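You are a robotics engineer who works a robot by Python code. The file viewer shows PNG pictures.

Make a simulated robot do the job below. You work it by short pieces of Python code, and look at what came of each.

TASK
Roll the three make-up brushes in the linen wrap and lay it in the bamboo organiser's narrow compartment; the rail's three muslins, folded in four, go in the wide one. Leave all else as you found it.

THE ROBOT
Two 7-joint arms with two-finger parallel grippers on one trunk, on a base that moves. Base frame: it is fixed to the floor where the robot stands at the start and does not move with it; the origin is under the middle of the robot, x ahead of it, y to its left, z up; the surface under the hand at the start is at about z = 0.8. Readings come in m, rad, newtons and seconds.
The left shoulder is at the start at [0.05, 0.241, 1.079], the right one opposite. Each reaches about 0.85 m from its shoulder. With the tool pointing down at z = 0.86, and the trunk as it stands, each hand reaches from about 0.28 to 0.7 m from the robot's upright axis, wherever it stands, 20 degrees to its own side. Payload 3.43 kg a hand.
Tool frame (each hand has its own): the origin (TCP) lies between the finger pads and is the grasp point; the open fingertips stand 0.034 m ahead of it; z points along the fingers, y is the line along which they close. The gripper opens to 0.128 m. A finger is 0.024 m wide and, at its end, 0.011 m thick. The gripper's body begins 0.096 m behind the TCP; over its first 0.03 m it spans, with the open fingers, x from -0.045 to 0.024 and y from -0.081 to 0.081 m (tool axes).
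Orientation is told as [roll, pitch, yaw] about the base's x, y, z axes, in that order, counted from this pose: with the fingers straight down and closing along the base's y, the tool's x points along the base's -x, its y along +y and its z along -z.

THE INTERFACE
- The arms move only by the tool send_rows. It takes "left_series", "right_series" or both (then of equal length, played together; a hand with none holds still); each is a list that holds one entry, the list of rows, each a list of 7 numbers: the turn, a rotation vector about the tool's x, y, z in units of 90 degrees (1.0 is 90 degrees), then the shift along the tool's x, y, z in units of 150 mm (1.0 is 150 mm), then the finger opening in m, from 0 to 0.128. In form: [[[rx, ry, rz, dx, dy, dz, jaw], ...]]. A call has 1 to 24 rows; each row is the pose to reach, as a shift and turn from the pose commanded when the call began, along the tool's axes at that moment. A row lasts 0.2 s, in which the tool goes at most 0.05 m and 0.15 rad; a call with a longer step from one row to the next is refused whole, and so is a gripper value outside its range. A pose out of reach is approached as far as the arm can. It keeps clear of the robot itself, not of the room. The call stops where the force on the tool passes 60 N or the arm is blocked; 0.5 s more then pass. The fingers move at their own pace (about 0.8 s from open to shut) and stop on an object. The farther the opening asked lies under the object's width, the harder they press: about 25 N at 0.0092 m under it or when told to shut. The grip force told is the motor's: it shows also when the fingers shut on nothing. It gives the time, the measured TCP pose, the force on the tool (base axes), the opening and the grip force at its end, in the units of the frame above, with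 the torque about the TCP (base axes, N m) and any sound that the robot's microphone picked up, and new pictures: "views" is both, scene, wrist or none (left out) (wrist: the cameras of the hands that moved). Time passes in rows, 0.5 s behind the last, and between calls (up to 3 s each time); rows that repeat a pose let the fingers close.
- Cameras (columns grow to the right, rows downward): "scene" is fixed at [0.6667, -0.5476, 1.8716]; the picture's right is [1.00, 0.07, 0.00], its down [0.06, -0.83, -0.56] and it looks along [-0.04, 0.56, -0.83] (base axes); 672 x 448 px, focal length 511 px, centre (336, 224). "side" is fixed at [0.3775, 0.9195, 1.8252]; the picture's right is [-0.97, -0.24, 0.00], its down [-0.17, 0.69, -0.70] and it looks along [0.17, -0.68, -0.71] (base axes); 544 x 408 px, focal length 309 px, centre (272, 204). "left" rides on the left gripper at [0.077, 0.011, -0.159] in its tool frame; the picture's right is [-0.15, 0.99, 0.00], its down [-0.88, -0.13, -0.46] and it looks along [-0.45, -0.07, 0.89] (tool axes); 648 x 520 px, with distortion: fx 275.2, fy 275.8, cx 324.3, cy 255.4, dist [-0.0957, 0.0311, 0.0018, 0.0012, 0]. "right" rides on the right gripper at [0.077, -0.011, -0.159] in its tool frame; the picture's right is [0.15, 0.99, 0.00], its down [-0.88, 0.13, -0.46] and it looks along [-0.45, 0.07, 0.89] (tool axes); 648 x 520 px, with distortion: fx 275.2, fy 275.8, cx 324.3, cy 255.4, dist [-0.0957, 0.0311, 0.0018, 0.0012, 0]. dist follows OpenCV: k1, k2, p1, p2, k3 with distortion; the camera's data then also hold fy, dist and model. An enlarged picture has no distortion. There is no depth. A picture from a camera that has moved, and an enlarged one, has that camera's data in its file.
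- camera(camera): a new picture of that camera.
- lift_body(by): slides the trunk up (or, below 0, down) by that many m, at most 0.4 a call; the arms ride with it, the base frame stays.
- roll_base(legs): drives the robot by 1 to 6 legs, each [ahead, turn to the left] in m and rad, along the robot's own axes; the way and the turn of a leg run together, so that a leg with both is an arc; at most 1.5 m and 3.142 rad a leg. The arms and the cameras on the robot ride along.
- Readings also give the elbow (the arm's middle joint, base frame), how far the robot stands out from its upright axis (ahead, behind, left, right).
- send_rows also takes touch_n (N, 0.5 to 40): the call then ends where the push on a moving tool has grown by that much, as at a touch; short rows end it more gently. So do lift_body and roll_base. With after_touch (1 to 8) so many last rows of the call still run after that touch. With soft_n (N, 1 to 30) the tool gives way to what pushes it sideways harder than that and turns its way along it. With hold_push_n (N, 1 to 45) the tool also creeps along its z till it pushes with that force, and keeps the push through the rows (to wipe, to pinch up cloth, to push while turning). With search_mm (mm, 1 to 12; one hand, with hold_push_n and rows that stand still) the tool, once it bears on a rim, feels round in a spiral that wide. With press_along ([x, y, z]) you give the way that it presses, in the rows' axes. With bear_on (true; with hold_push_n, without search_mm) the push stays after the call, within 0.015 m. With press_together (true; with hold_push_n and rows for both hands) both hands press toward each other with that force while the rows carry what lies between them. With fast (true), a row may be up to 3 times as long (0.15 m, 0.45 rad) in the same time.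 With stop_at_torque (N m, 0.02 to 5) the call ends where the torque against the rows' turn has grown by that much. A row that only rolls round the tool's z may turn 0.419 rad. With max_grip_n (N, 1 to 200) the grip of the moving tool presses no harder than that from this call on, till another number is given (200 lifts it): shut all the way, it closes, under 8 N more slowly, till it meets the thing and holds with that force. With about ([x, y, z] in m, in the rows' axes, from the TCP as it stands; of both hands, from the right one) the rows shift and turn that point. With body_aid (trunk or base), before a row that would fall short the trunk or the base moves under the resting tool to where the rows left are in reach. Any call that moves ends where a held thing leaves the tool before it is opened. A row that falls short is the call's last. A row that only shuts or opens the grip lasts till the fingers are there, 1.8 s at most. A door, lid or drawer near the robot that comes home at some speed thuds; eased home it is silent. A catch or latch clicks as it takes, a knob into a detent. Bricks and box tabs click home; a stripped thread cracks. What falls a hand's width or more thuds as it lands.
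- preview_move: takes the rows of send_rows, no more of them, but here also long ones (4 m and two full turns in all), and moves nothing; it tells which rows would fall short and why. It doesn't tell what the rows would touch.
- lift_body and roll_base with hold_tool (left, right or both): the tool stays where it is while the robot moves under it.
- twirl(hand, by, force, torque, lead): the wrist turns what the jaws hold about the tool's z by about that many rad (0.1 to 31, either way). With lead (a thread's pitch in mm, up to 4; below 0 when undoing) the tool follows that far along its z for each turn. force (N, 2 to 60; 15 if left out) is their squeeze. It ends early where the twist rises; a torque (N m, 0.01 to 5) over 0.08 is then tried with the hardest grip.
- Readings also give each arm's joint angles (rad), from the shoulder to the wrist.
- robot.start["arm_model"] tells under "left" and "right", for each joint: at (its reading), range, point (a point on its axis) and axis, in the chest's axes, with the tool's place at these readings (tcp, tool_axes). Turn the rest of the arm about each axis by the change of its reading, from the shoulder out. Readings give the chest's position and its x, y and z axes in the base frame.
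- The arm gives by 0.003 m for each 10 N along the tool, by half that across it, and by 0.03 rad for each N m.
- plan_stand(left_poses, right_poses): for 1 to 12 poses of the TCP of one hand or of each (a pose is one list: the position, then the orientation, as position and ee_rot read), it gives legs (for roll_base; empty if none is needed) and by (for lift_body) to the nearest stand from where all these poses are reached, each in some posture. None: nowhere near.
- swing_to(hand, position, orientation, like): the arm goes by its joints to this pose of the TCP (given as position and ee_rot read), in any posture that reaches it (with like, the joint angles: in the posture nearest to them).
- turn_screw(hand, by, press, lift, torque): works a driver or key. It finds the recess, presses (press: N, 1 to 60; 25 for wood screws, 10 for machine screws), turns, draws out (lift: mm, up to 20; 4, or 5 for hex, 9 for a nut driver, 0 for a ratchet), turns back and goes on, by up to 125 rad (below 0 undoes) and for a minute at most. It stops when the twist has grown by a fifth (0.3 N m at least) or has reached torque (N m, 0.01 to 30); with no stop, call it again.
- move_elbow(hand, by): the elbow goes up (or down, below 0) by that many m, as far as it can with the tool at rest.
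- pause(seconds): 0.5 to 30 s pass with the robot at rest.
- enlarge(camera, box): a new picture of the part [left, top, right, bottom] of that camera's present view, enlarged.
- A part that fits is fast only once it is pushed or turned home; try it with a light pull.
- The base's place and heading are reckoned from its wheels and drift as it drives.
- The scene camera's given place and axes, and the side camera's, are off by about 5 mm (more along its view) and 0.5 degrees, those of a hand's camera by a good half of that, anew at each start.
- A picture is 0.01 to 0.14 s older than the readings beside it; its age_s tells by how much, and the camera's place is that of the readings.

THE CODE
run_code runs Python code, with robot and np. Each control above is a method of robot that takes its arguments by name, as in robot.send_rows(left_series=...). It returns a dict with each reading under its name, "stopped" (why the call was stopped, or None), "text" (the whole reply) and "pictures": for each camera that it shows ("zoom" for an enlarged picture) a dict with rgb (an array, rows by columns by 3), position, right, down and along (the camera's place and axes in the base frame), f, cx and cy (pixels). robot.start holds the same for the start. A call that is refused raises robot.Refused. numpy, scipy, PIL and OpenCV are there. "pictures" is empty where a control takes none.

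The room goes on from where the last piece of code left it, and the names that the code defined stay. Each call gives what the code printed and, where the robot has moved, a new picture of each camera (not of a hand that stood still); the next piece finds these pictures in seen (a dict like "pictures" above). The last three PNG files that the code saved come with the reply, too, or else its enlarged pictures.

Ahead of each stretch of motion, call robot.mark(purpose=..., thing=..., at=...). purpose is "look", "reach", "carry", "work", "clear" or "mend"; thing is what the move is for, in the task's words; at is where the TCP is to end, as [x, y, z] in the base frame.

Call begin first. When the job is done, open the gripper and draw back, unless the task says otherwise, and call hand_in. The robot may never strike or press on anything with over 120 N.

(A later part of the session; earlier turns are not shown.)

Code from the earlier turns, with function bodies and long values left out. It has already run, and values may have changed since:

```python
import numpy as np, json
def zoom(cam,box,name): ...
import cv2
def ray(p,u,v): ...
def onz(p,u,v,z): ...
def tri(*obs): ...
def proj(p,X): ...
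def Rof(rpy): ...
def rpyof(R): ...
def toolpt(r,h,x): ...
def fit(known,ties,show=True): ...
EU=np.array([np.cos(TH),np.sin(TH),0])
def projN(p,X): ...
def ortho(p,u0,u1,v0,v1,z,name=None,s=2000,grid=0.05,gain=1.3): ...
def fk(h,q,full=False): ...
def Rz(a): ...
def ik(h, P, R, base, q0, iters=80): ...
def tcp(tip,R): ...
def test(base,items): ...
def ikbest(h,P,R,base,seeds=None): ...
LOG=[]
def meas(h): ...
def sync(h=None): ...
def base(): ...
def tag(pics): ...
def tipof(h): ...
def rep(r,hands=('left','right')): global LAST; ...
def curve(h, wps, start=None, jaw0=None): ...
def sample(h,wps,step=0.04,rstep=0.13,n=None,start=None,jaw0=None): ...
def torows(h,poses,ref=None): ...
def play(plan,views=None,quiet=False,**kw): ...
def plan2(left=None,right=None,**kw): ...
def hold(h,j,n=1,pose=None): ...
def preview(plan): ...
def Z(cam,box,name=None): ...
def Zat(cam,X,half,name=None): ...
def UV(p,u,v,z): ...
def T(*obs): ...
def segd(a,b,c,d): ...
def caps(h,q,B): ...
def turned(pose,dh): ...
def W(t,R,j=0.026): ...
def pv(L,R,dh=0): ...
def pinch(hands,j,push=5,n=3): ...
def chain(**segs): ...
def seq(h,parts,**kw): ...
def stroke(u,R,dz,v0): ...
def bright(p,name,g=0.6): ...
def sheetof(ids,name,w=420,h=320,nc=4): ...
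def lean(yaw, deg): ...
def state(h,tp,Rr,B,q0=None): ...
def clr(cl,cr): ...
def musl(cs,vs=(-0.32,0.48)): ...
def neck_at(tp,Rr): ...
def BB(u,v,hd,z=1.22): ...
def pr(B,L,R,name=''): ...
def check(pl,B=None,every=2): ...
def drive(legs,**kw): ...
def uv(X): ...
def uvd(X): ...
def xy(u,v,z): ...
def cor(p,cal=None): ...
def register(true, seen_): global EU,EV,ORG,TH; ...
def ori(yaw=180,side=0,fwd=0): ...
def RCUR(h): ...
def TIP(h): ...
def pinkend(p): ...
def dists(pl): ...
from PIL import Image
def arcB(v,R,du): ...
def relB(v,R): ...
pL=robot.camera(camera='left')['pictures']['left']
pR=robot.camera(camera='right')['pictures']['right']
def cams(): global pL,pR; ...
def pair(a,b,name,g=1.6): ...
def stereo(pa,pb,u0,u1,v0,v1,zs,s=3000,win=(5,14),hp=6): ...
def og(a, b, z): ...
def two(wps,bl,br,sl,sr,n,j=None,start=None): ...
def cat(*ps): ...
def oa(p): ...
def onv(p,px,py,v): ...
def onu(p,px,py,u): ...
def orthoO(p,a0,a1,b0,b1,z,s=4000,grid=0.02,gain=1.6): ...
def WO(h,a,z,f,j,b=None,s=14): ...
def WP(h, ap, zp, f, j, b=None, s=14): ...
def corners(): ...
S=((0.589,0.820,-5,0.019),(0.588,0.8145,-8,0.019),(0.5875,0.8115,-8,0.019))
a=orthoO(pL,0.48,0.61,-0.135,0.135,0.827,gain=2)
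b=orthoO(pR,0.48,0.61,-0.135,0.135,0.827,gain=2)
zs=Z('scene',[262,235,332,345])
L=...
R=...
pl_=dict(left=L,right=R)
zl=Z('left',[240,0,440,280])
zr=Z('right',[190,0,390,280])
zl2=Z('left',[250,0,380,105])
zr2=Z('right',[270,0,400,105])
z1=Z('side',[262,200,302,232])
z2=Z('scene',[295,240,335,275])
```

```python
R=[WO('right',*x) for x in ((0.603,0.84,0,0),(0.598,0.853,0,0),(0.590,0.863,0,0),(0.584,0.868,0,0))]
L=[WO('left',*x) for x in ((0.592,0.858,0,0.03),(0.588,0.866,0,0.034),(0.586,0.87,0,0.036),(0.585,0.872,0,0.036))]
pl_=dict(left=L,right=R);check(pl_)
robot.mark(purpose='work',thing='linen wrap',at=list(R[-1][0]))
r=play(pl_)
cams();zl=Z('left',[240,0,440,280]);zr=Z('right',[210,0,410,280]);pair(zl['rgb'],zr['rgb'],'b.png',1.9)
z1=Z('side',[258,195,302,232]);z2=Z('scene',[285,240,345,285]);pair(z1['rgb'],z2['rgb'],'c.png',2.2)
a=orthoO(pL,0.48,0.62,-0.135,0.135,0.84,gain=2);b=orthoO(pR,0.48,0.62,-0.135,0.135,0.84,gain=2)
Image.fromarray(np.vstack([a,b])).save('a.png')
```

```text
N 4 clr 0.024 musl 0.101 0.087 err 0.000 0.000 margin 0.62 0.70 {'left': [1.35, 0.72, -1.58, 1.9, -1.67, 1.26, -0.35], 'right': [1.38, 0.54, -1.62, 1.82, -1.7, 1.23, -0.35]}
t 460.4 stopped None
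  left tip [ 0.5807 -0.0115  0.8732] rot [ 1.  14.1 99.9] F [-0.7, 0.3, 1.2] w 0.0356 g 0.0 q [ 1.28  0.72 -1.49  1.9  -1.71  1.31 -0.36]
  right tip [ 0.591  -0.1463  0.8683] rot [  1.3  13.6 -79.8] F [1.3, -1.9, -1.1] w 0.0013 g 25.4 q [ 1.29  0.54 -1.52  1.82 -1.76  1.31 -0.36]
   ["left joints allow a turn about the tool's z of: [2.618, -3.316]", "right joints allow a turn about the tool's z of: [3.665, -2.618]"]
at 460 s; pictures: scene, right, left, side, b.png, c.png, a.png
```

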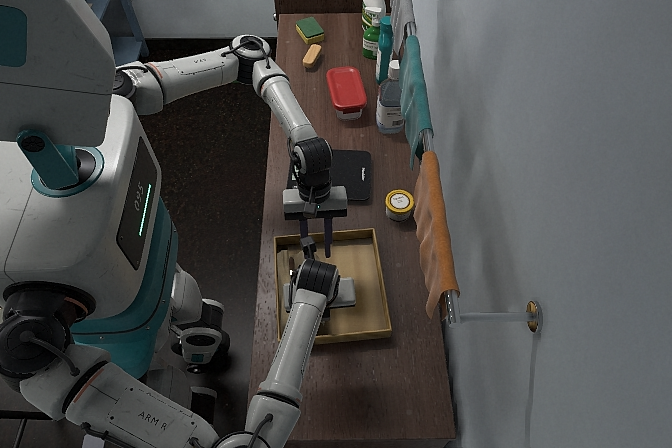

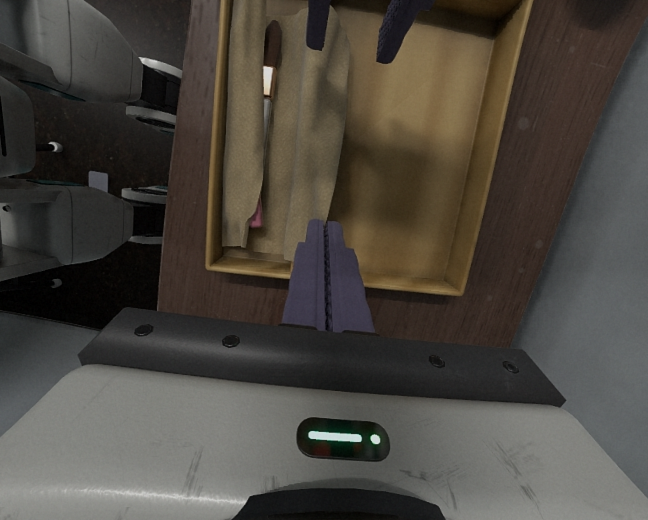

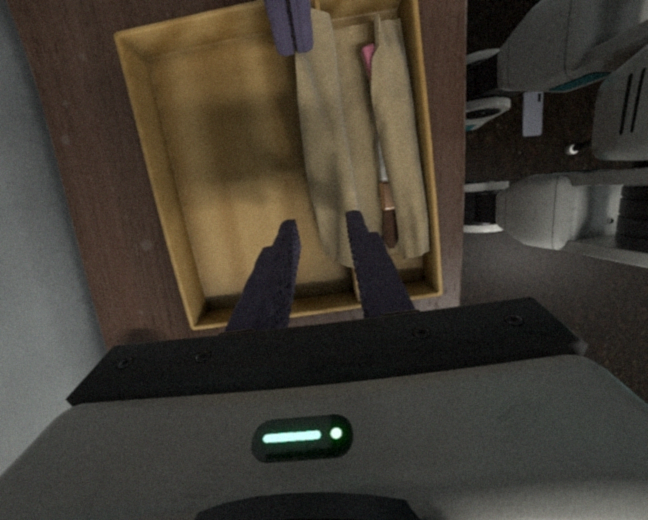

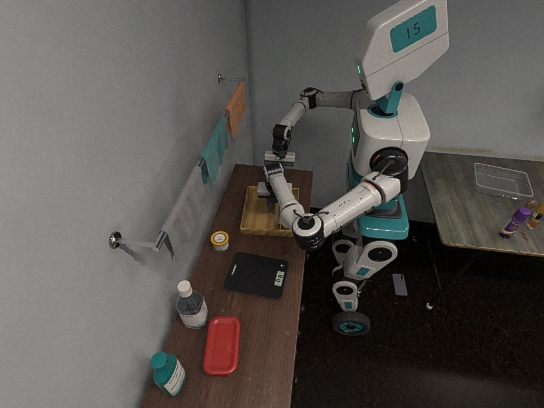

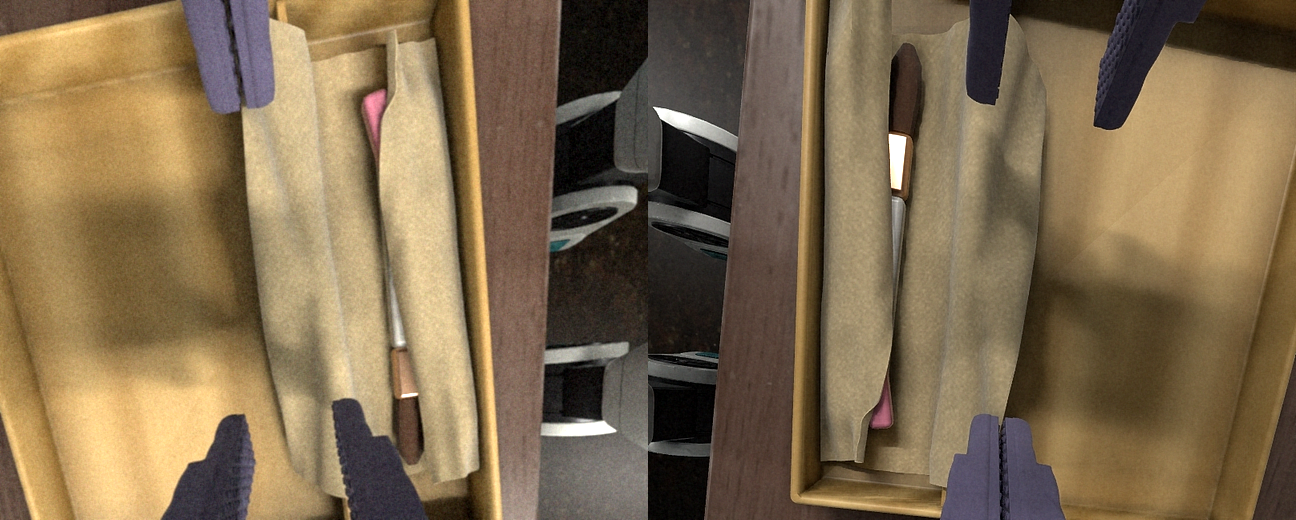

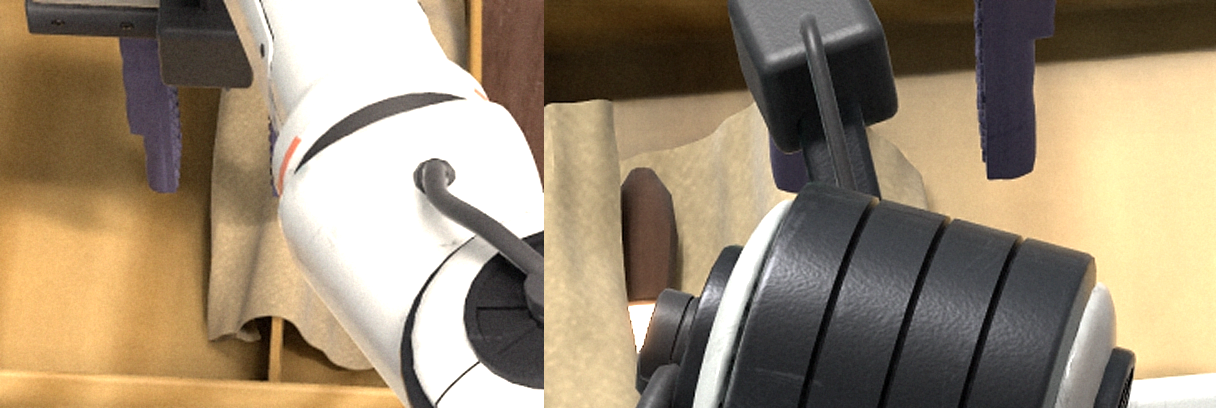

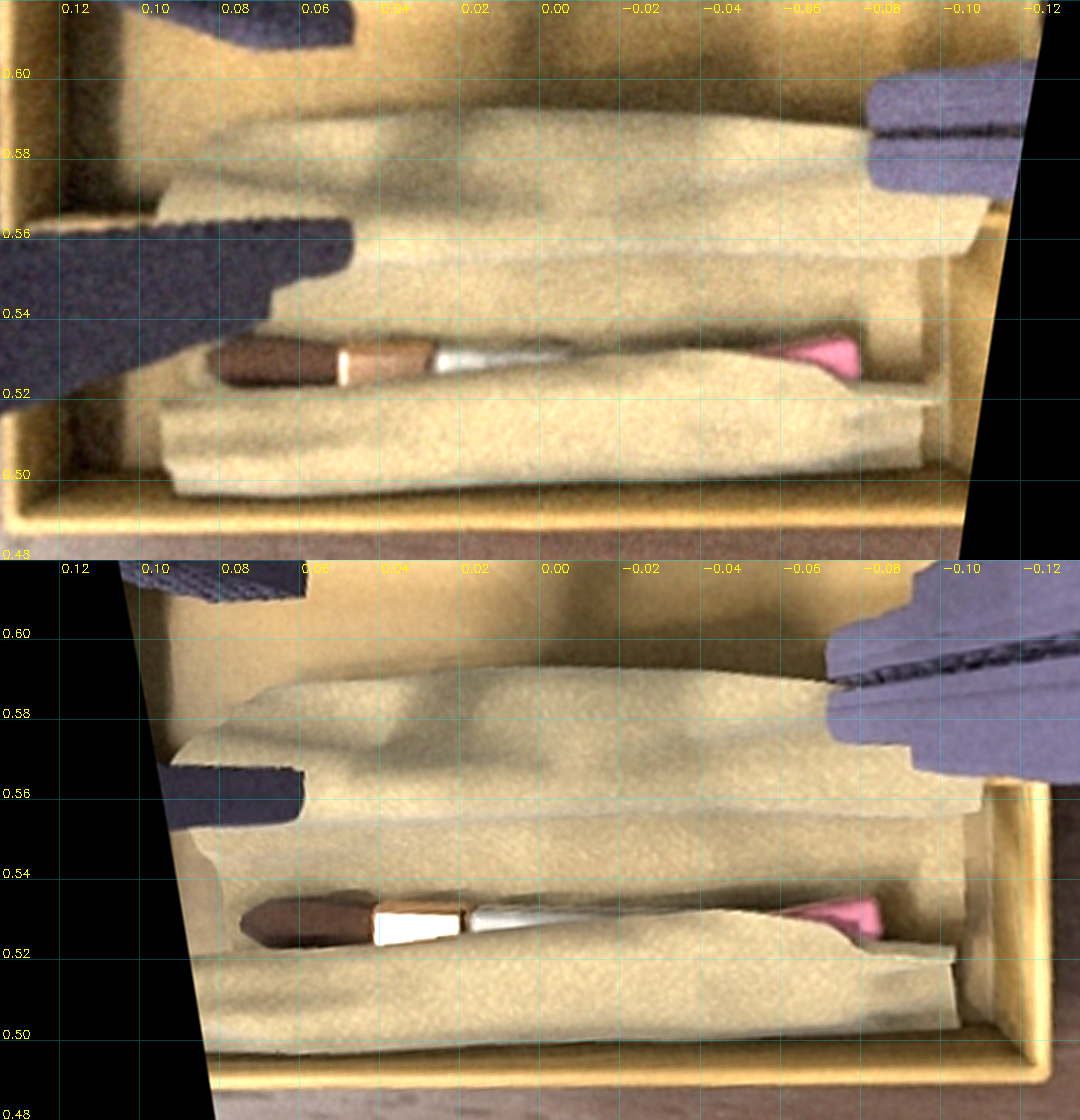

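```python
zl=Z('left',[270,50,390,250]);zr=Z('right',[260,30,380,230])
zs_=np.arange(0.80,0.885,0.001)
Hh,Cc=stereo(zl,zr,0.53,0.61,-0.135,0.0,zs_,win=(9,16))
im=cv2.applyColorMap(np.clip((Hh-0.80)/0.085*255,0,255).astype(np.uint8),cv2.COLORMAP_JET)[...,::-1]
im=(im*np.clip(Cc*2,0,1)[...,None]).astype(np.uint8)
o=ortho(zr,0.53,0.61,-0.135,0.0,0.845,s=3000,grid=0.02,gain=1.7)
Image.fromarray(cv2.resize(np.hstack([im,o]),None,fx=1.6,fy=1.6)).save('a.png')
for v in (-0.015,-0.03,-0.045,-0.06,-0.08,-0.10,-0.12):
    c=int((0-v)*3000);print(v,[(round(float(u),3),round(float(Hh[int((0.61-u)*3000),c]),3),round(float(Cc[int((0.61-u)*3000),c]),1)) for u in np.arange(0.555,0.592,0.007)])
```

```text
-0.015 [(0.555, 0.873, 0.2), (0.562, 0.872, 0.3), (0.569, 0.829, 0.1), (0.576, 0.82, 0.3), (0.583, 0.831, 0.3), (0.59, 0.831, 0.6)]
-0.03 [(0.555, 0.873, 0.8), (0.562, 0.872, 0.8), (0.569, 0.872, 0.4), (0.576, 0.825, 0.4), (0.583, 0.823, 0.4), (0.59, 0.831, 0.6)]
-0.045 [(0.555, 0.873, 0.2), (0.562, 0.839, 0.3), (0.569, 0.878, 0.2), (0.576, 0.83, 0.3), (0.583, 0.83, 0.2), (0.59, 0.83, 0.4)]
-0.06 [(0.555, 0.874, 0.2), (0.562, 0.839, 0.2), (0.569, 0.805, 0.2), (0.576, 0.834, 0.3), (0.583, 0.833, 0.4), (0.59, 0.847, 0.3)]
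-0.08 [(0.555, 0.823, 0.2), (0.562, 0.84, 0.3), (0.569, 0.842, 0.4), (0.576, 0.841, 0.2), (0.583, 0.845, 0.3), (0.59, 0.839, 0.3)]
-0.1 [(0.555, 0.802, 0.3), (0.562, 0.821, 0.2), (0.569, 0.839, 0.3), (0.576, 0.811, 0.3), (0.583, 0.848, 0.2), (0.59, 0.877, 0.3)]
-0.12 [(0.555, 0.803, 0.2), (0.562, 0.833, 0.1), (0.569, 0.837, 0.3), (0.576, 0.838, 0.3), (0.583, 0.852, 0.3), (0.59, 0.854, 0.3)]
at 460 s; pictures: a.png
```

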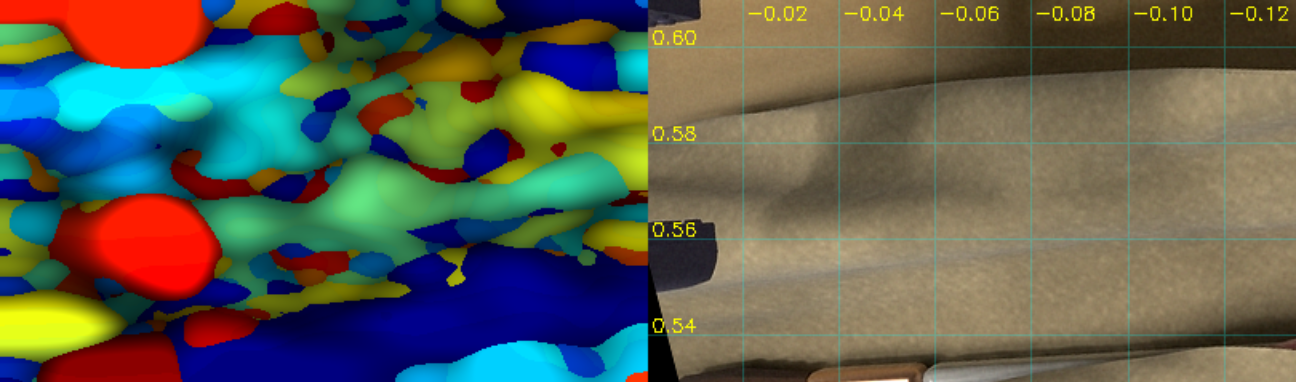

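```python
import inspect
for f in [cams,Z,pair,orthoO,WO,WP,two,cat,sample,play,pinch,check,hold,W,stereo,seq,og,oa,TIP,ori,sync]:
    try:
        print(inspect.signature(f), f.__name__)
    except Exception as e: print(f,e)
cams()
from PIL import Image
Image.fromarray(pL['rgb']).resize((1296,1040),Image.LANCZOS).save('L.png')
Image.fromarray(pR['rgb']).resize((1296,1040),Image.LANCZOS).save('R.png')
sc=robot.camera(camera='scene')['pictures']['scene']
Image.fromarray(sc['rgb']).resize((1344,896),Image.LANCZOS).save('S.png')
print(oa(TIP('left')),oa(TIP('right')))
```

```text
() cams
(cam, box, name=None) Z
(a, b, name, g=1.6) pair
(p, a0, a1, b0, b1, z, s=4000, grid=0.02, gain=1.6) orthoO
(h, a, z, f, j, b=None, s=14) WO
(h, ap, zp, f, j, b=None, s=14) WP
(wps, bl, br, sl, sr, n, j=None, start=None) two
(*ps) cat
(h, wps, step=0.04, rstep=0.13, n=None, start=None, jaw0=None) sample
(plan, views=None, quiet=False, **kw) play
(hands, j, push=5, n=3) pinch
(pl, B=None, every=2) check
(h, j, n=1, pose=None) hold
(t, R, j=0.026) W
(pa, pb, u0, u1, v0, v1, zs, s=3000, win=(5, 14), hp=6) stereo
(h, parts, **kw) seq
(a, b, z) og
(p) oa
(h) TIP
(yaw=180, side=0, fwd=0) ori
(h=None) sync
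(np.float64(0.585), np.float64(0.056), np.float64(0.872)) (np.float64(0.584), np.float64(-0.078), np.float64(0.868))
at 460 s; pictures: L.png, R.png, S.png
```

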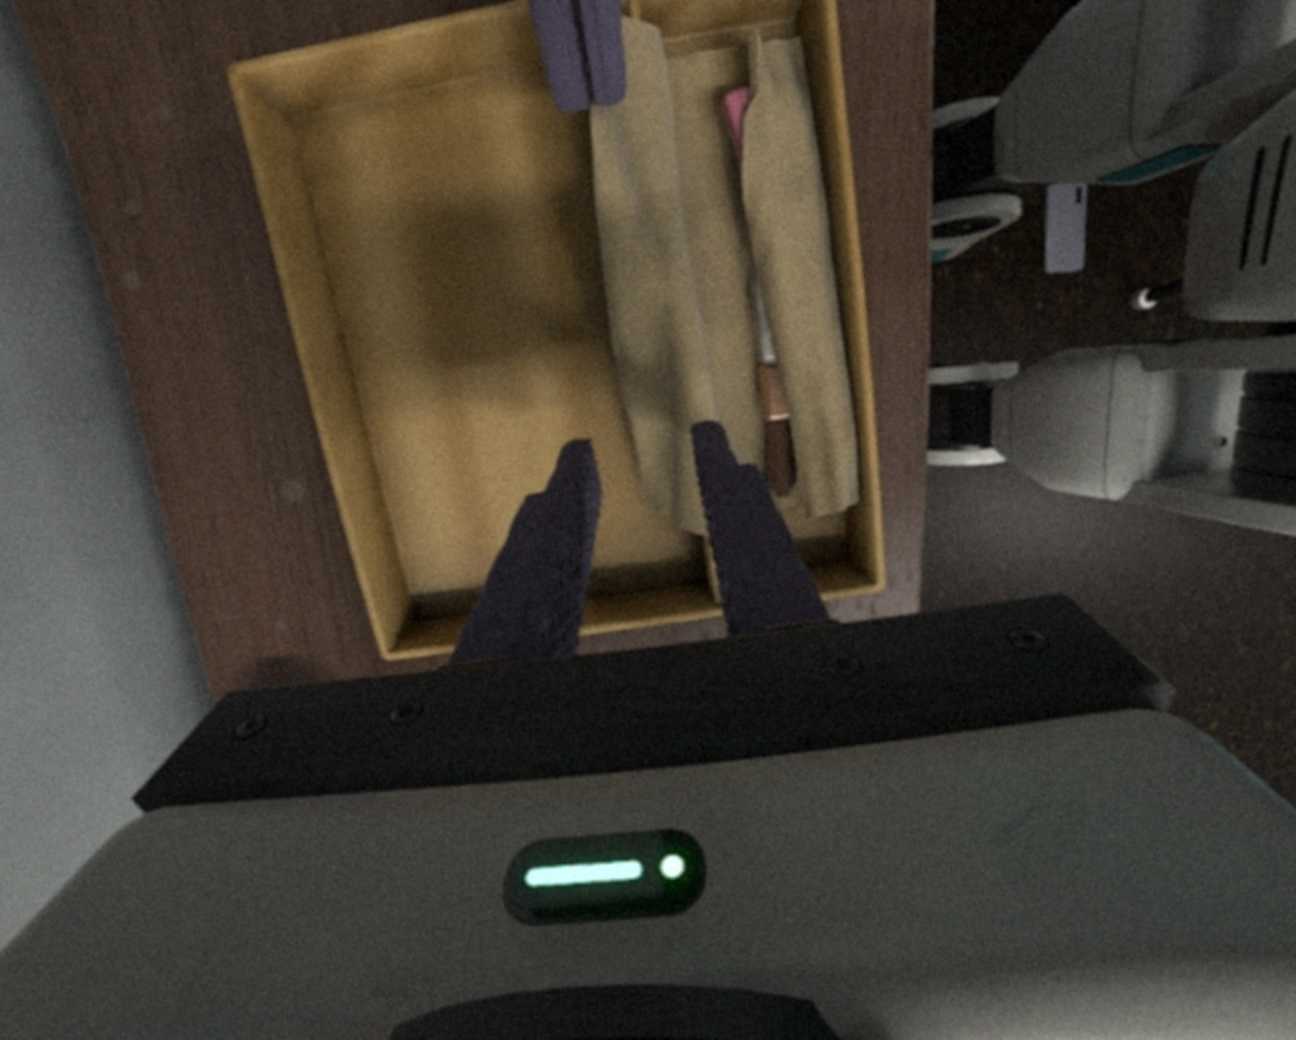

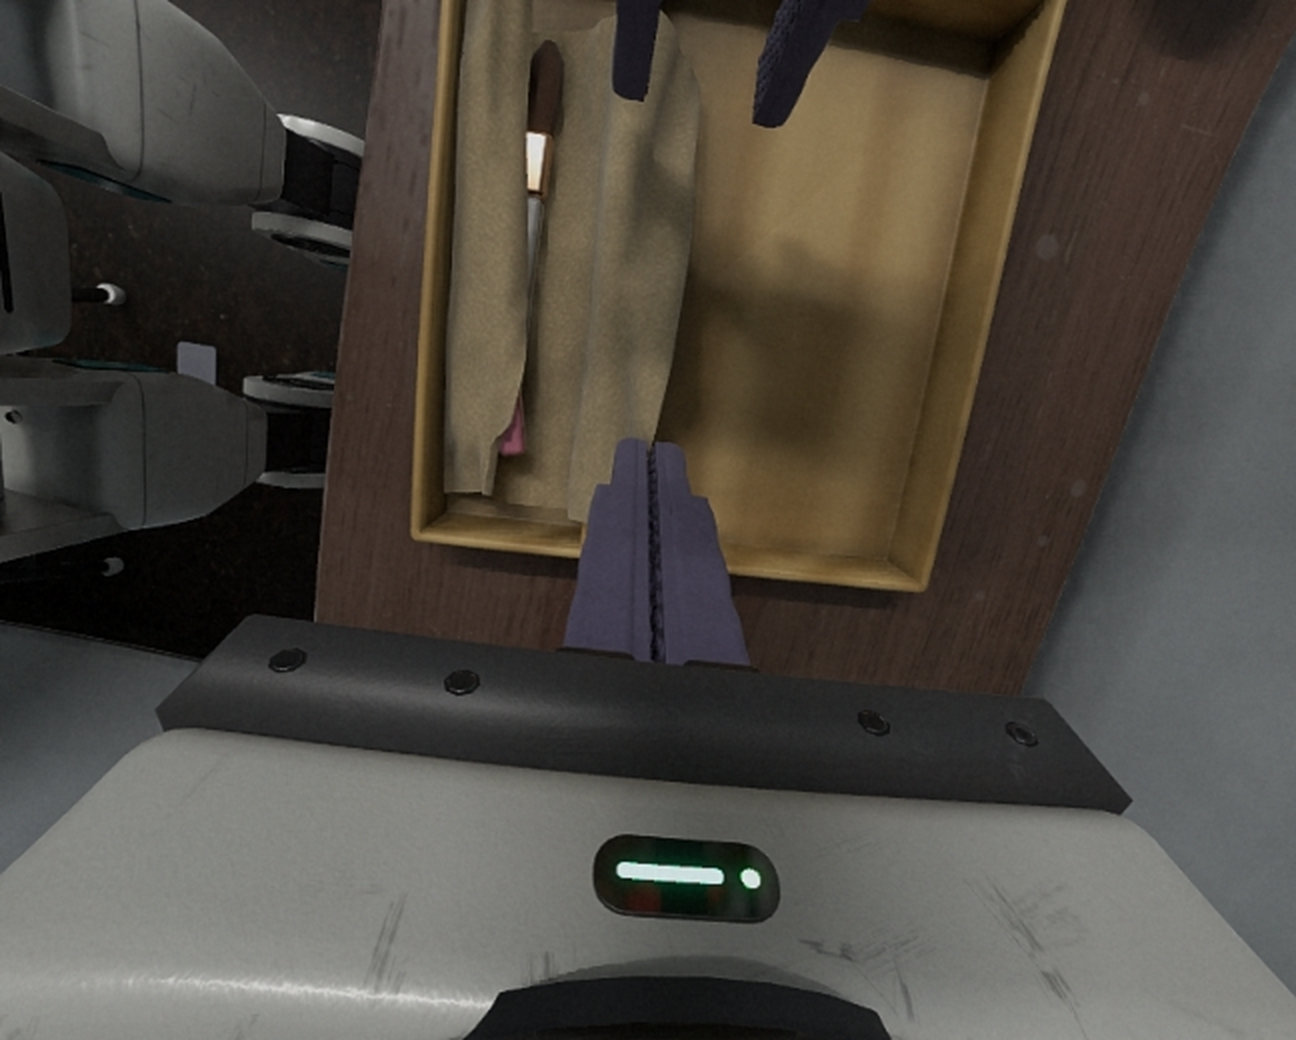

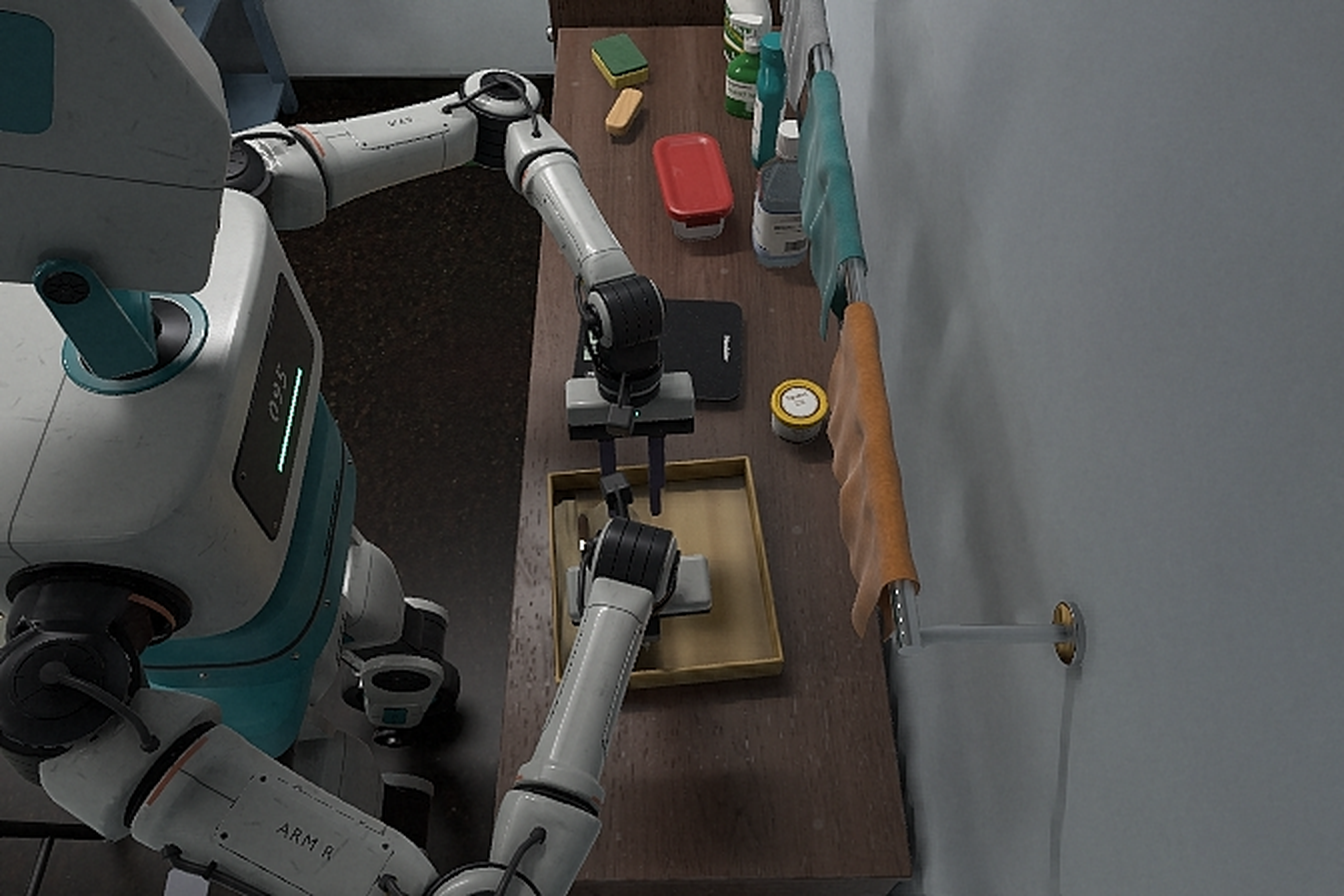

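```python
Z('left',[260,0,460,290],'a.png')
Z('right',[200,0,400,290],'b.png')
```

```text
at 460 s; pictures: a.png, b.png
```

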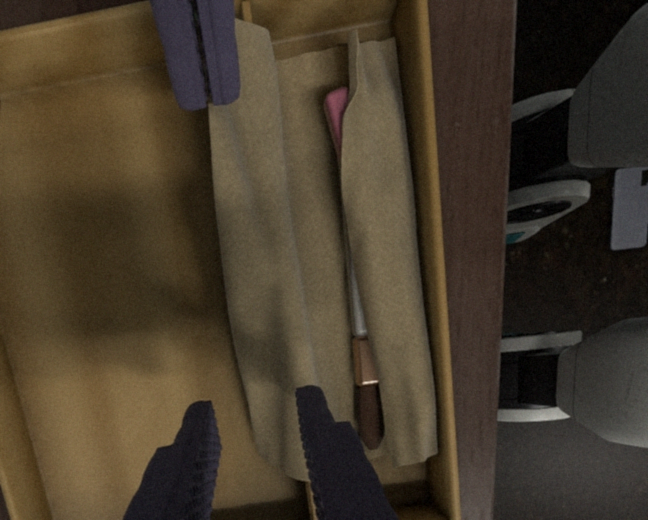

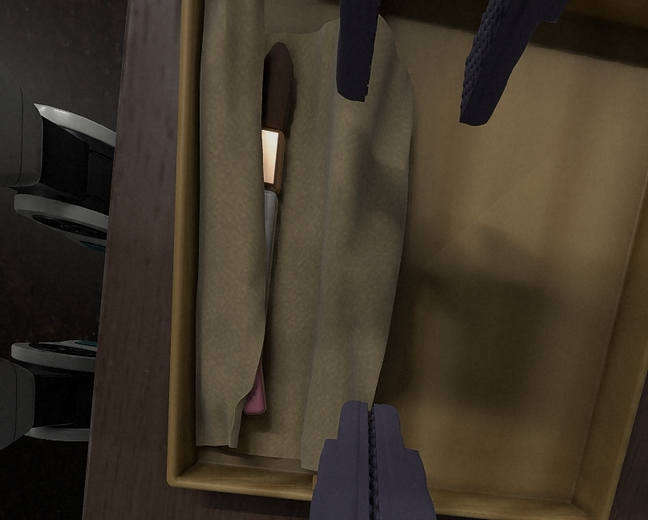

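```python
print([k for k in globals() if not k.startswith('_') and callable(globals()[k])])
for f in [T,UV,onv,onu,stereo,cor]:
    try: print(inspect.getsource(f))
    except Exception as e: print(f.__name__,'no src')
zl=Z('left',[335,5,425,105],'a.png')
zr=Z('right',[205,175,295,275],'b.png')
print(zl['rgb'].shape,zr['rgb'].shape)
pair(zl['rgb'],zr['rgb'],'c.png',1.7)
```

```text
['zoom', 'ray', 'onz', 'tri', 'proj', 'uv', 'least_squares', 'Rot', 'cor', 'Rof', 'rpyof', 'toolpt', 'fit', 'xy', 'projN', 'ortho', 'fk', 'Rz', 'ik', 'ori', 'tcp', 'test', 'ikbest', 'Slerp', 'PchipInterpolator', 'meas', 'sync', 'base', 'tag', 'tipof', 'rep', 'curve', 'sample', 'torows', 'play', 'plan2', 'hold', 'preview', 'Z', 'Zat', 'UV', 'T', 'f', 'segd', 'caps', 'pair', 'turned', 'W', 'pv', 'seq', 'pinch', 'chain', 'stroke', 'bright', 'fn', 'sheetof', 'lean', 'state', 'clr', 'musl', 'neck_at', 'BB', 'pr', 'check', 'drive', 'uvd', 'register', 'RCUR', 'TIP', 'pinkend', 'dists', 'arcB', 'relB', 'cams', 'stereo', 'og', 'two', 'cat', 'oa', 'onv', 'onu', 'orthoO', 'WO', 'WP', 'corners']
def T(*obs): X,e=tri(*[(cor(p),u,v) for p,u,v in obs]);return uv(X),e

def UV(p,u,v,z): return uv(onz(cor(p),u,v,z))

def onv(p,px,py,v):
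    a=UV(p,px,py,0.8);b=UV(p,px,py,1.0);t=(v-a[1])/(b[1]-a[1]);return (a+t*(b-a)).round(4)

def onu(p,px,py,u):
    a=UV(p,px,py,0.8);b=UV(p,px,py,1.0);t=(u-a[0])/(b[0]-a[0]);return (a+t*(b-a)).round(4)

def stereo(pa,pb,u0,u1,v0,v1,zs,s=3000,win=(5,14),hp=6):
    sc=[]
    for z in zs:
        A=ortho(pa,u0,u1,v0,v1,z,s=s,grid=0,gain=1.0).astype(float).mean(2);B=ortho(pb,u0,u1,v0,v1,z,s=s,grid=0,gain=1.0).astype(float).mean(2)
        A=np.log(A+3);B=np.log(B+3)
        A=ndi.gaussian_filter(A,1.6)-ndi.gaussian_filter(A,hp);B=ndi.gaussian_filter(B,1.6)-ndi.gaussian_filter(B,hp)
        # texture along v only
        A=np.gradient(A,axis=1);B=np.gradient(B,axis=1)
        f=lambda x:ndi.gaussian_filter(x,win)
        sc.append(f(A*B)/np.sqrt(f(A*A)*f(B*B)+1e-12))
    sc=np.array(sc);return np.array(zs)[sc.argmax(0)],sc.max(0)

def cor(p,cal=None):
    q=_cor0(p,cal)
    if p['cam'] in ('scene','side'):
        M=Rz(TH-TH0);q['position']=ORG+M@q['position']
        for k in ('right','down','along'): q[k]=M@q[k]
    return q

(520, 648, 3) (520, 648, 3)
at 460 s; pictures: a.png, b.png, c.png
```

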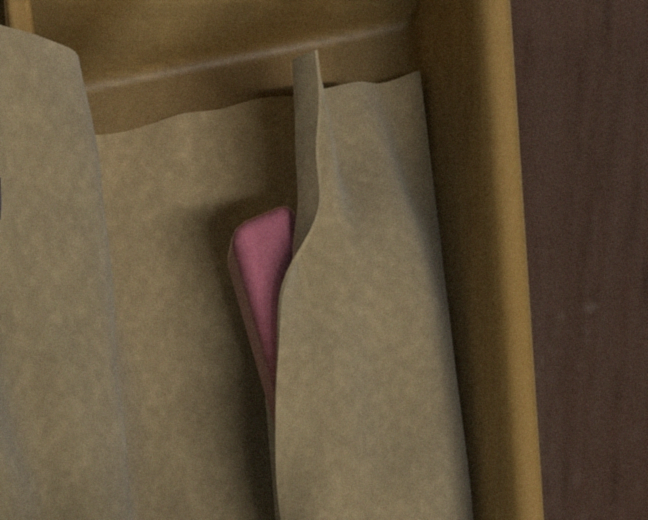

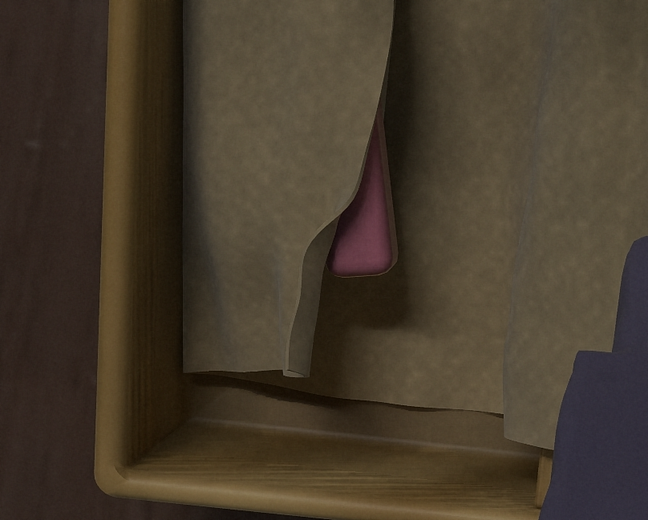

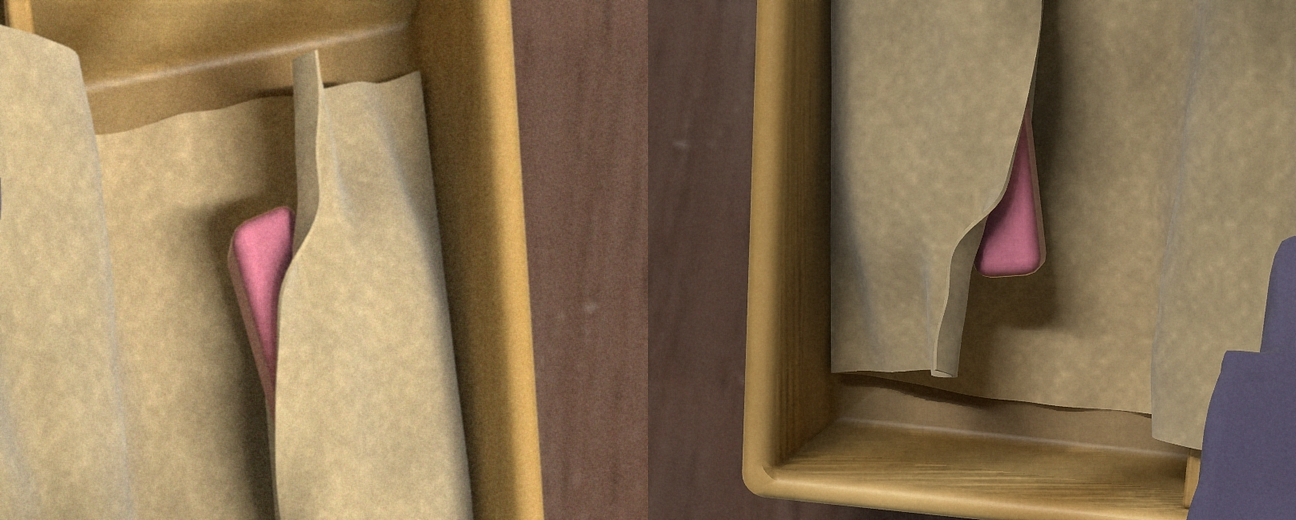

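```python
def TO(*o):
    p,e=T(*o);return np.array(oa(p)).round(4),np.round(e,4)
print('corner',TO((zl,316,51),(zr,285,370)))
print('crease end',TO((zl,294,59),(zr,310,377)))
print('near fold end',TO((zl,420,72),(zr,184,372)))
print('pink end',TO((zl,262,215),(zr,360,273)))
print('curl',TO((zl,318,205),(zr,304,255)))
print('B at divider',TO((zl,78,53),(zr,505,439)))
zl2=Z('left',[355,170,455,280])
zr2=Z('right',[210,0,310,110])
pair(zl2['rgb'],zr2['rgb'],'c.png',1.7)
print(oa(uv(cor(pL)['position'])) if 'cam' in pL else uv(pL['position']),oa(uv(pR['position'])))
```

```text
corner (array([ 0.5182, -0.1038,  0.8342]), array([0.0001, 0.0001]))
crease end (array([ 0.5214, -0.1054,  0.8304]), array([0.0005, 0.0005]))
near fold end (array([ 0.4934, -0.1131,  0.8062]), array([0.0003, 0.0003]))
pink end (array([ 0.5276, -0.0871,  0.8238]), array([0.0003, 0.0003]))
curl (array([ 0.5191, -0.0843,  0.8299]), array([0.0002, 0.0002]))
B at divider (array([ 0.5562, -0.113 ,  0.8285]), array([0.0004, 0.0004]))
(np.float64(0.5761), np.float64(0.0286), np.float64(1.0749)) (np.float64(0.5691), np.float64(-0.0508), np.float64(1.0736))
at 460 s; pictures: c.png
```

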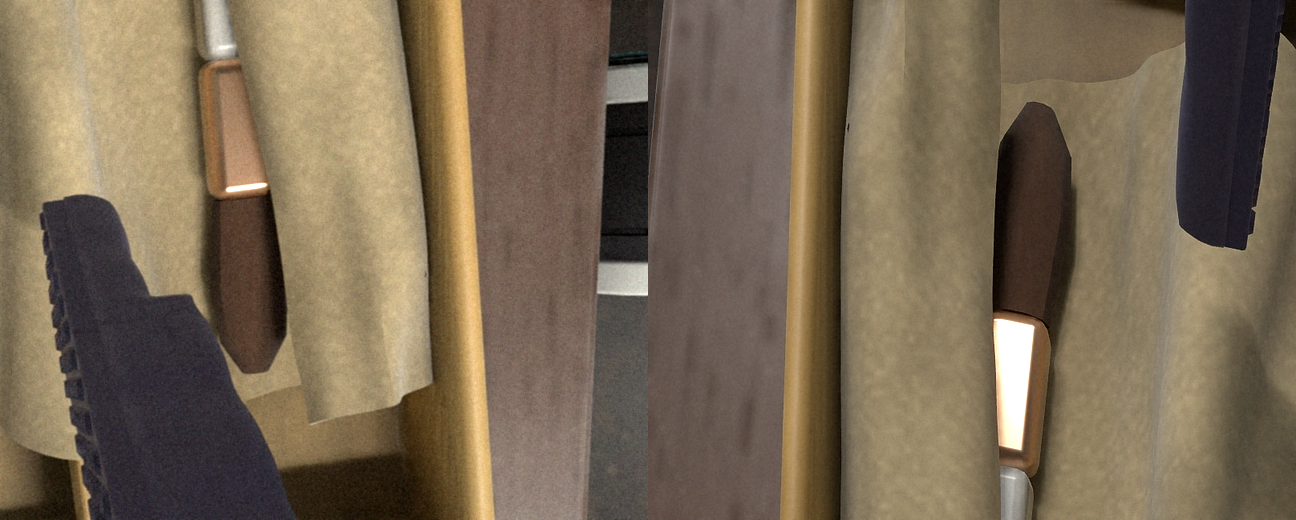

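```python
z1=Z('left',[285,150,385,285]);z2=Z('right',[285,0,385,110])
pair(z1['rgb'],z2['rgb'],'a.png',1.7)
z3=Z('left',[265,0,365,110]);z4=Z('right',[275,150,375,260])
pair(z3['rgb'],z4['rgb'],'b.png',1.7)
z5=Z('scene',[268,225,348,295]);z6=Z('side',[200,100,300,175])
print(z5['rgb'].shape,z6['rgb'].shape)
Image.fromarray(np.clip(z5['rgb']*1.7,0,255).astype(np.uint8)).save('c.png')
for r in LOG[-16:]:
    print(round(r['time'],1) if 'time' in r else '',[k for k in r.keys()] if r is LOG[-1] else '')
```

```text
(448, 672, 3) (408, 544, 3)
434.8 
436.1 
438.5 
439.6 
440.7 
442.6 
443.9 
448.6 
450.7 
452.3 
454.1 
455.2 
456.1 
457.9 
459.4 
460.4 ['stopped', 'text', 'time', 'left_position', 'left_ee_rot', 'left_contact_force', 'left_wrist_torque', 'left_gripper_width', 'left_gripper_force', 'left_joint angles', 'left_elbow', 'right_position', 'right_ee_rot', 'right_contact_force', 'right_wrist_torque', 'right_gripper_width', 'right_gripper_force', 'right_joint angles', 'right_elbow', "left joints allow a turn about the tool's z of", "right joints allow a turn about the tool's z of", 'trunk travel left (down, up)', 'robot x, y, heading', 'stands out', 'chest position', 'chest axes', 'pictures']
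at 460 s; pictures: a.png, b.png, c.png
```

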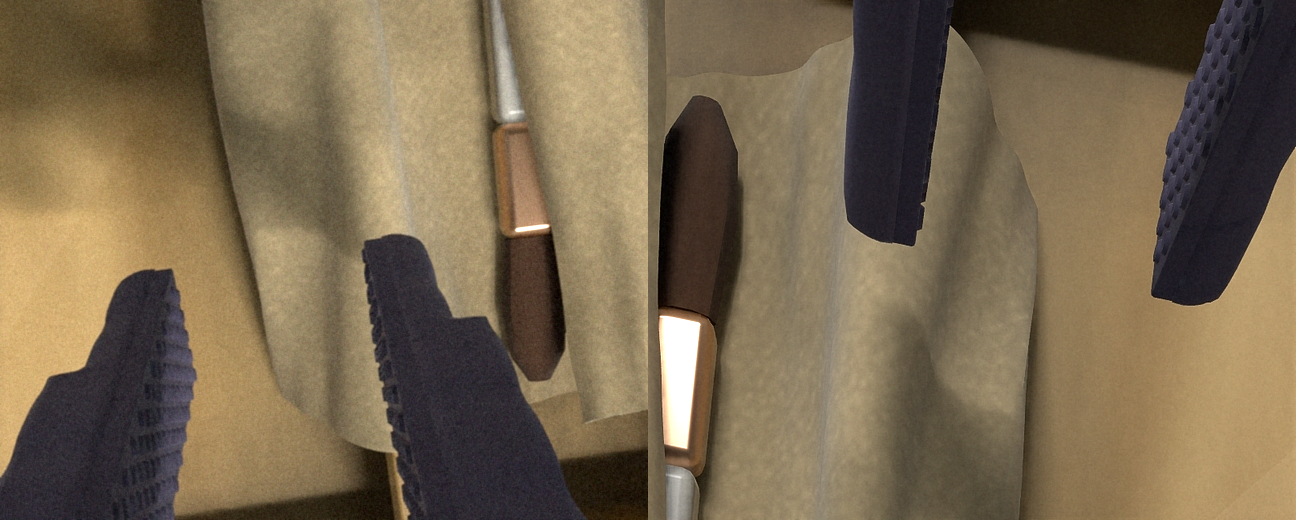

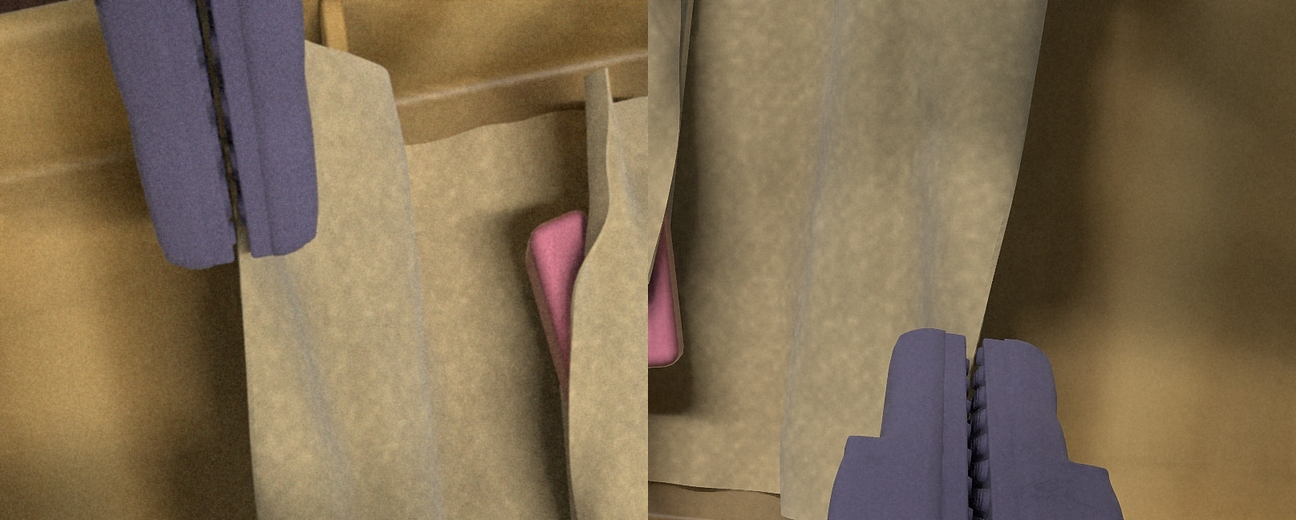

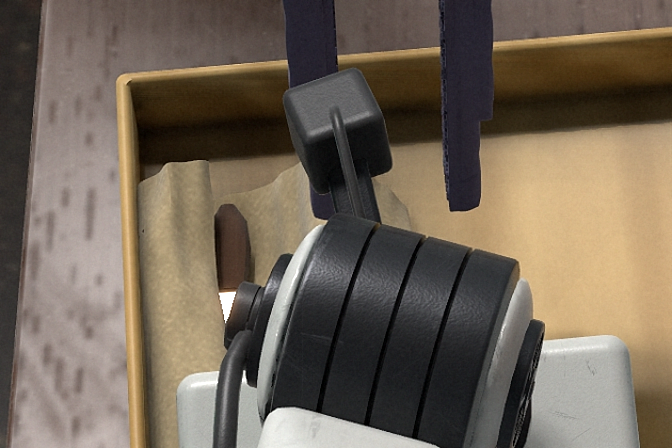

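```python
for r in LOG[-42:]:
    s='%6.1f'%r['time']
    for h in ('left','right'):
        R=Rof(r[h+'_ee_rot']);P=np.array(r[h+'_position']);t=uv(P+R[:,2]*0.034)
        a=oa(t);z=R[:,2];fw=np.degrees(np.arctan2(z@EU,-z[2]))
        s+=' | a%.3f b%.3f z%.3f f%4.0f j%.4f'%(a[0],a[1],a[2],fw,r[h+'_gripper_width'])
    print(s)
```

```text
 339.7 | a0.543 b-0.171 z0.834 f  -0 j0.0016 | a0.529 b-0.307 z0.833 f   0 j0.0016
 343.0 | a0.642 b-0.179 z0.830 f  -1 j0.0206 | a0.628 b-0.314 z0.830 f  -0 j0.0206
 344.0 | a0.642 b-0.178 z0.807 f  -1 j0.0206 | a0.627 b-0.314 z0.807 f   0 j0.0206
 349.9 | a0.641 b-0.180 z0.805 f  -0 j0.0025 | a0.628 b-0.311 z0.803 f   1 j0.0036
 353.8 | a0.497 b-0.167 z0.809 f  -0 j0.0022 | a0.486 b-0.302 z0.809 f  -0 j0.0018
 357.6 | a0.568 b0.099 z0.901 f  -0 j0.0262 | a0.523 b-0.240 z0.852 f  -0 j0.0488
 361.6 | a0.568 b0.099 z0.901 f  -0 j0.0262 | a0.524 b-0.240 z0.803 f  -0 j0.0265
 365.3 | a0.568 b0.099 z0.901 f  -0 j0.0262 | a0.513 b-0.241 z0.805 f  -0 j0.0456
 370.0 | a0.483 b0.256 z0.901 f   4 j0.0262 | a0.513 b-0.241 z0.805 f  -1 j0.0456
 372.2 | a0.483 b0.256 z0.901 f   4 j0.0262 | a0.512 b-0.240 z0.804 f  -0 j0.0259
 375.8 | a0.483 b0.257 z0.901 f   4 j0.0262 | a0.575 b0.003 z0.856 f   0 j0.0104
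 378.4 | a0.593 b0.052 z0.868 f  -0 j0.0192 | a0.593 b-0.086 z0.868 f   0 j0.0197
 380.0 | a0.639 b0.062 z0.823 f  -0 j0.0192 | a0.633 b-0.036 z0.824 f  -0 j0.0197
 381.1 | a0.639 b0.062 z0.812 f   0 j0.0191 | a0.633 b-0.037 z0.810 f  -0 j0.0196
 382.8 | a0.639 b0.062 z0.811 f   0 j0.0022 | a0.632 b-0.037 z0.810 f  -0 j0.0014
 384.8 | a0.699 b0.078 z0.818 f   0 j0.0022 | a0.698 b-0.021 z0.818 f  -0 j0.0014
 394.3 | a0.674 b0.180 z0.885 f   6 j0.0192 | a0.615 b0.003 z0.862 f   0 j0.0544
 396.6 | a0.696 b0.095 z0.828 f   9 j0.0222 | a0.682 b-0.098 z0.825 f   8 j0.0224
 397.9 | a0.695 b0.095 z0.814 f   9 j0.0221 | a0.682 b-0.097 z0.812 f   8 j0.0224
 400.1 | a0.695 b0.095 z0.814 f   9 j0.0018 | a0.682 b-0.097 z0.812 f   8 j0.0022
 404.6 | a0.499 b0.096 z1.022 f  -4 j0.0019 | a0.500 b-0.096 z1.022 f  -4 j0.0022
 410.4 | a0.584 b0.096 z0.825 f  -0 j0.0019 | a0.585 b-0.095 z0.826 f   0 j0.0022
 412.9 | a0.560 b0.190 z0.880 f  -0 j0.0199 | a0.635 b-0.010 z0.848 f  -0 j0.0530
 421.2 | a0.560 b0.190 z0.880 f  -0 j0.0199 | a0.636 b-0.003 z0.808 f  -0 j0.0271
 428.0 | a0.560 b0.190 z0.880 f  -0 j0.0199 | a0.524 b-0.012 z0.810 f  -0 j0.0270
 432.5 | a0.560 b0.190 z0.880 f  -0 j0.0199 | a0.524 b-0.012 z0.822 f  -0 j0.0221
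 434.8 | a0.476 b0.068 z0.872 f   0 j0.0278 | a0.476 b-0.082 z0.872 f   0 j0.0281
 436.1 | a0.476 b0.068 z0.820 f   8 j0.0359 | a0.482 b-0.082 z0.826 f   8 j0.0361
 438.5 | a0.496 b0.067 z0.849 f  -0 j0.0359 | a0.497 b-0.082 z0.848 f   0 j0.0361
 439.6 | a0.487 b0.068 z0.846 f   0 j0.0016 | a0.497 b-0.082 z0.848 f   0 j0.0361
 440.7 | a0.499 b0.068 z0.863 f  -0 j0.0016 | a0.497 b-0.082 z0.848 f   0 j0.0361
 442.6 | a0.503 b0.068 z0.866 f  -0 j0.0016 | a0.497 b-0.068 z0.844 f   0 j0.0017
 443.9 | a0.547 b0.068 z0.840 f  -0 j0.0016 | a0.532 b-0.068 z0.838 f  -0 j0.0017
 448.6 | a0.573 b0.068 z0.827 f -31 j0.0466 | a0.573 b-0.076 z0.826 f -31 j0.0470
 450.7 | a0.531 b0.069 z0.858 f -23 j0.0576 | a0.531 b-0.076 z0.858 f -23 j0.0581
 452.3 | a0.593 b0.066 z0.812 f   0 j0.0158 | a0.593 b-0.074 z0.812 f  -0 j0.0157
 454.1 | a0.608 b0.065 z0.810 f   0 j0.0158 | a0.606 b-0.073 z0.809 f  -0 j0.0158
 455.2 | a0.590 b0.067 z0.820 f   0 j0.0158 | a0.591 b-0.074 z0.820 f   0 j0.0157
 456.1 | a0.587 b0.056 z0.811 f  -8 j0.0190 | a0.588 b-0.078 z0.810 f  -8 j0.0185
 457.9 | a0.587 b0.057 z0.810 f  -8 j0.0000 | a0.587 b-0.076 z0.811 f  -8 j0.0013
 459.4 | a0.595 b0.056 z0.852 f   0 j0.0257 | a0.604 b-0.080 z0.831 f   0 j0.0013
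 460.4 | a0.585 b0.055 z0.873 f   0 j0.0356 | a0.585 b-0.080 z0.868 f   0 j0.0013
at 460 s; pictures: none, as the robot has not moved
```

```python
print('A left corner',TO((zl2,309,423),(z5,208,161)))
print('A left crease',TO((zl2,396,401),(z5,166,163)))
print('A left at wall',TO((zl2,432,383),(z5,139,185)))
print('white tip',TO((zl2,255,373),(z5,228,204)),TO((zl2,255,373),(zr2,1035-648,102)))
print('ferrule top',TO((zl2,247,188),(zr2,1017-648,318)))
for z in (0.815,0.825,0.835):
    print(z,[np.array(oa(UV(zl2,x,y,z)))[:2].round(4) for x,y in [(309,423),(285,300),(268,190),(245,70),(228,0)]])
    print(z,[np.array(oa(UV(zr2,x,y,z)))[:2].round(4) for x,y in [(351,0),(349,200),(346,330),(351,470)]])
im=np.vstack([orthoO(pL,0.47,0.62,-0.14,0.14,0.822,gain=1.7),orthoO(pR,0.47,0.62,-0.14,0.14,0.822,gain=1.7)])
Image.fromarray(im).save('a.png')
```

```text
A left corner (array([0.5167, 0.0992, 0.8258]), array([0.0003, 0.0003]))
A left crease (array([0.5016, 0.0949, 0.8338]), array([0.0003, 0.0003]))
A left at wall (array([0.4898, 0.0961, 0.8184]), array([0.0002, 0.0002]))
white tip (array([0.5222, 0.0923, 0.8049]), array([0.0003, 0.0003])) (array([0.5231, 0.0911, 0.8092]), array([0.0002, 0.0002]))
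ferrule top (array([0.5232, 0.0515, 0.8149]), array([0.0006, 0.0006]))
0.815 [array([0.5143, 0.1021]), array([0.517 , 0.0754]), array([0.5184, 0.0526]), array([0.5208, 0.0286]), array([0.5228, 0.0149])]
0.815 [array([0.5158, 0.1031]), array([0.5182, 0.0708]), array([0.5195, 0.0485]), array([0.5226, 0.0236])]
0.825 [array([0.5167, 0.0992]), array([0.5193, 0.0736]), array([0.5207, 0.0517]), array([0.5229, 0.0286]), array([0.5249, 0.0154])]
0.825 [array([0.5178, 0.0973]), array([0.5201, 0.0662]), array([0.5214, 0.0448]), array([0.5243, 0.0208])]
0.835 [array([0.5191, 0.0964]), array([0.5216, 0.0718]), array([0.5229, 0.0507]), array([0.5251, 0.0286]), array([0.5269, 0.0159])]
0.835 [array([0.5199, 0.0914]), array([0.522 , 0.0616]), array([0.5232, 0.041 ]), array([0.5261, 0.018 ])]
at 460 s; pictures: a.png
```

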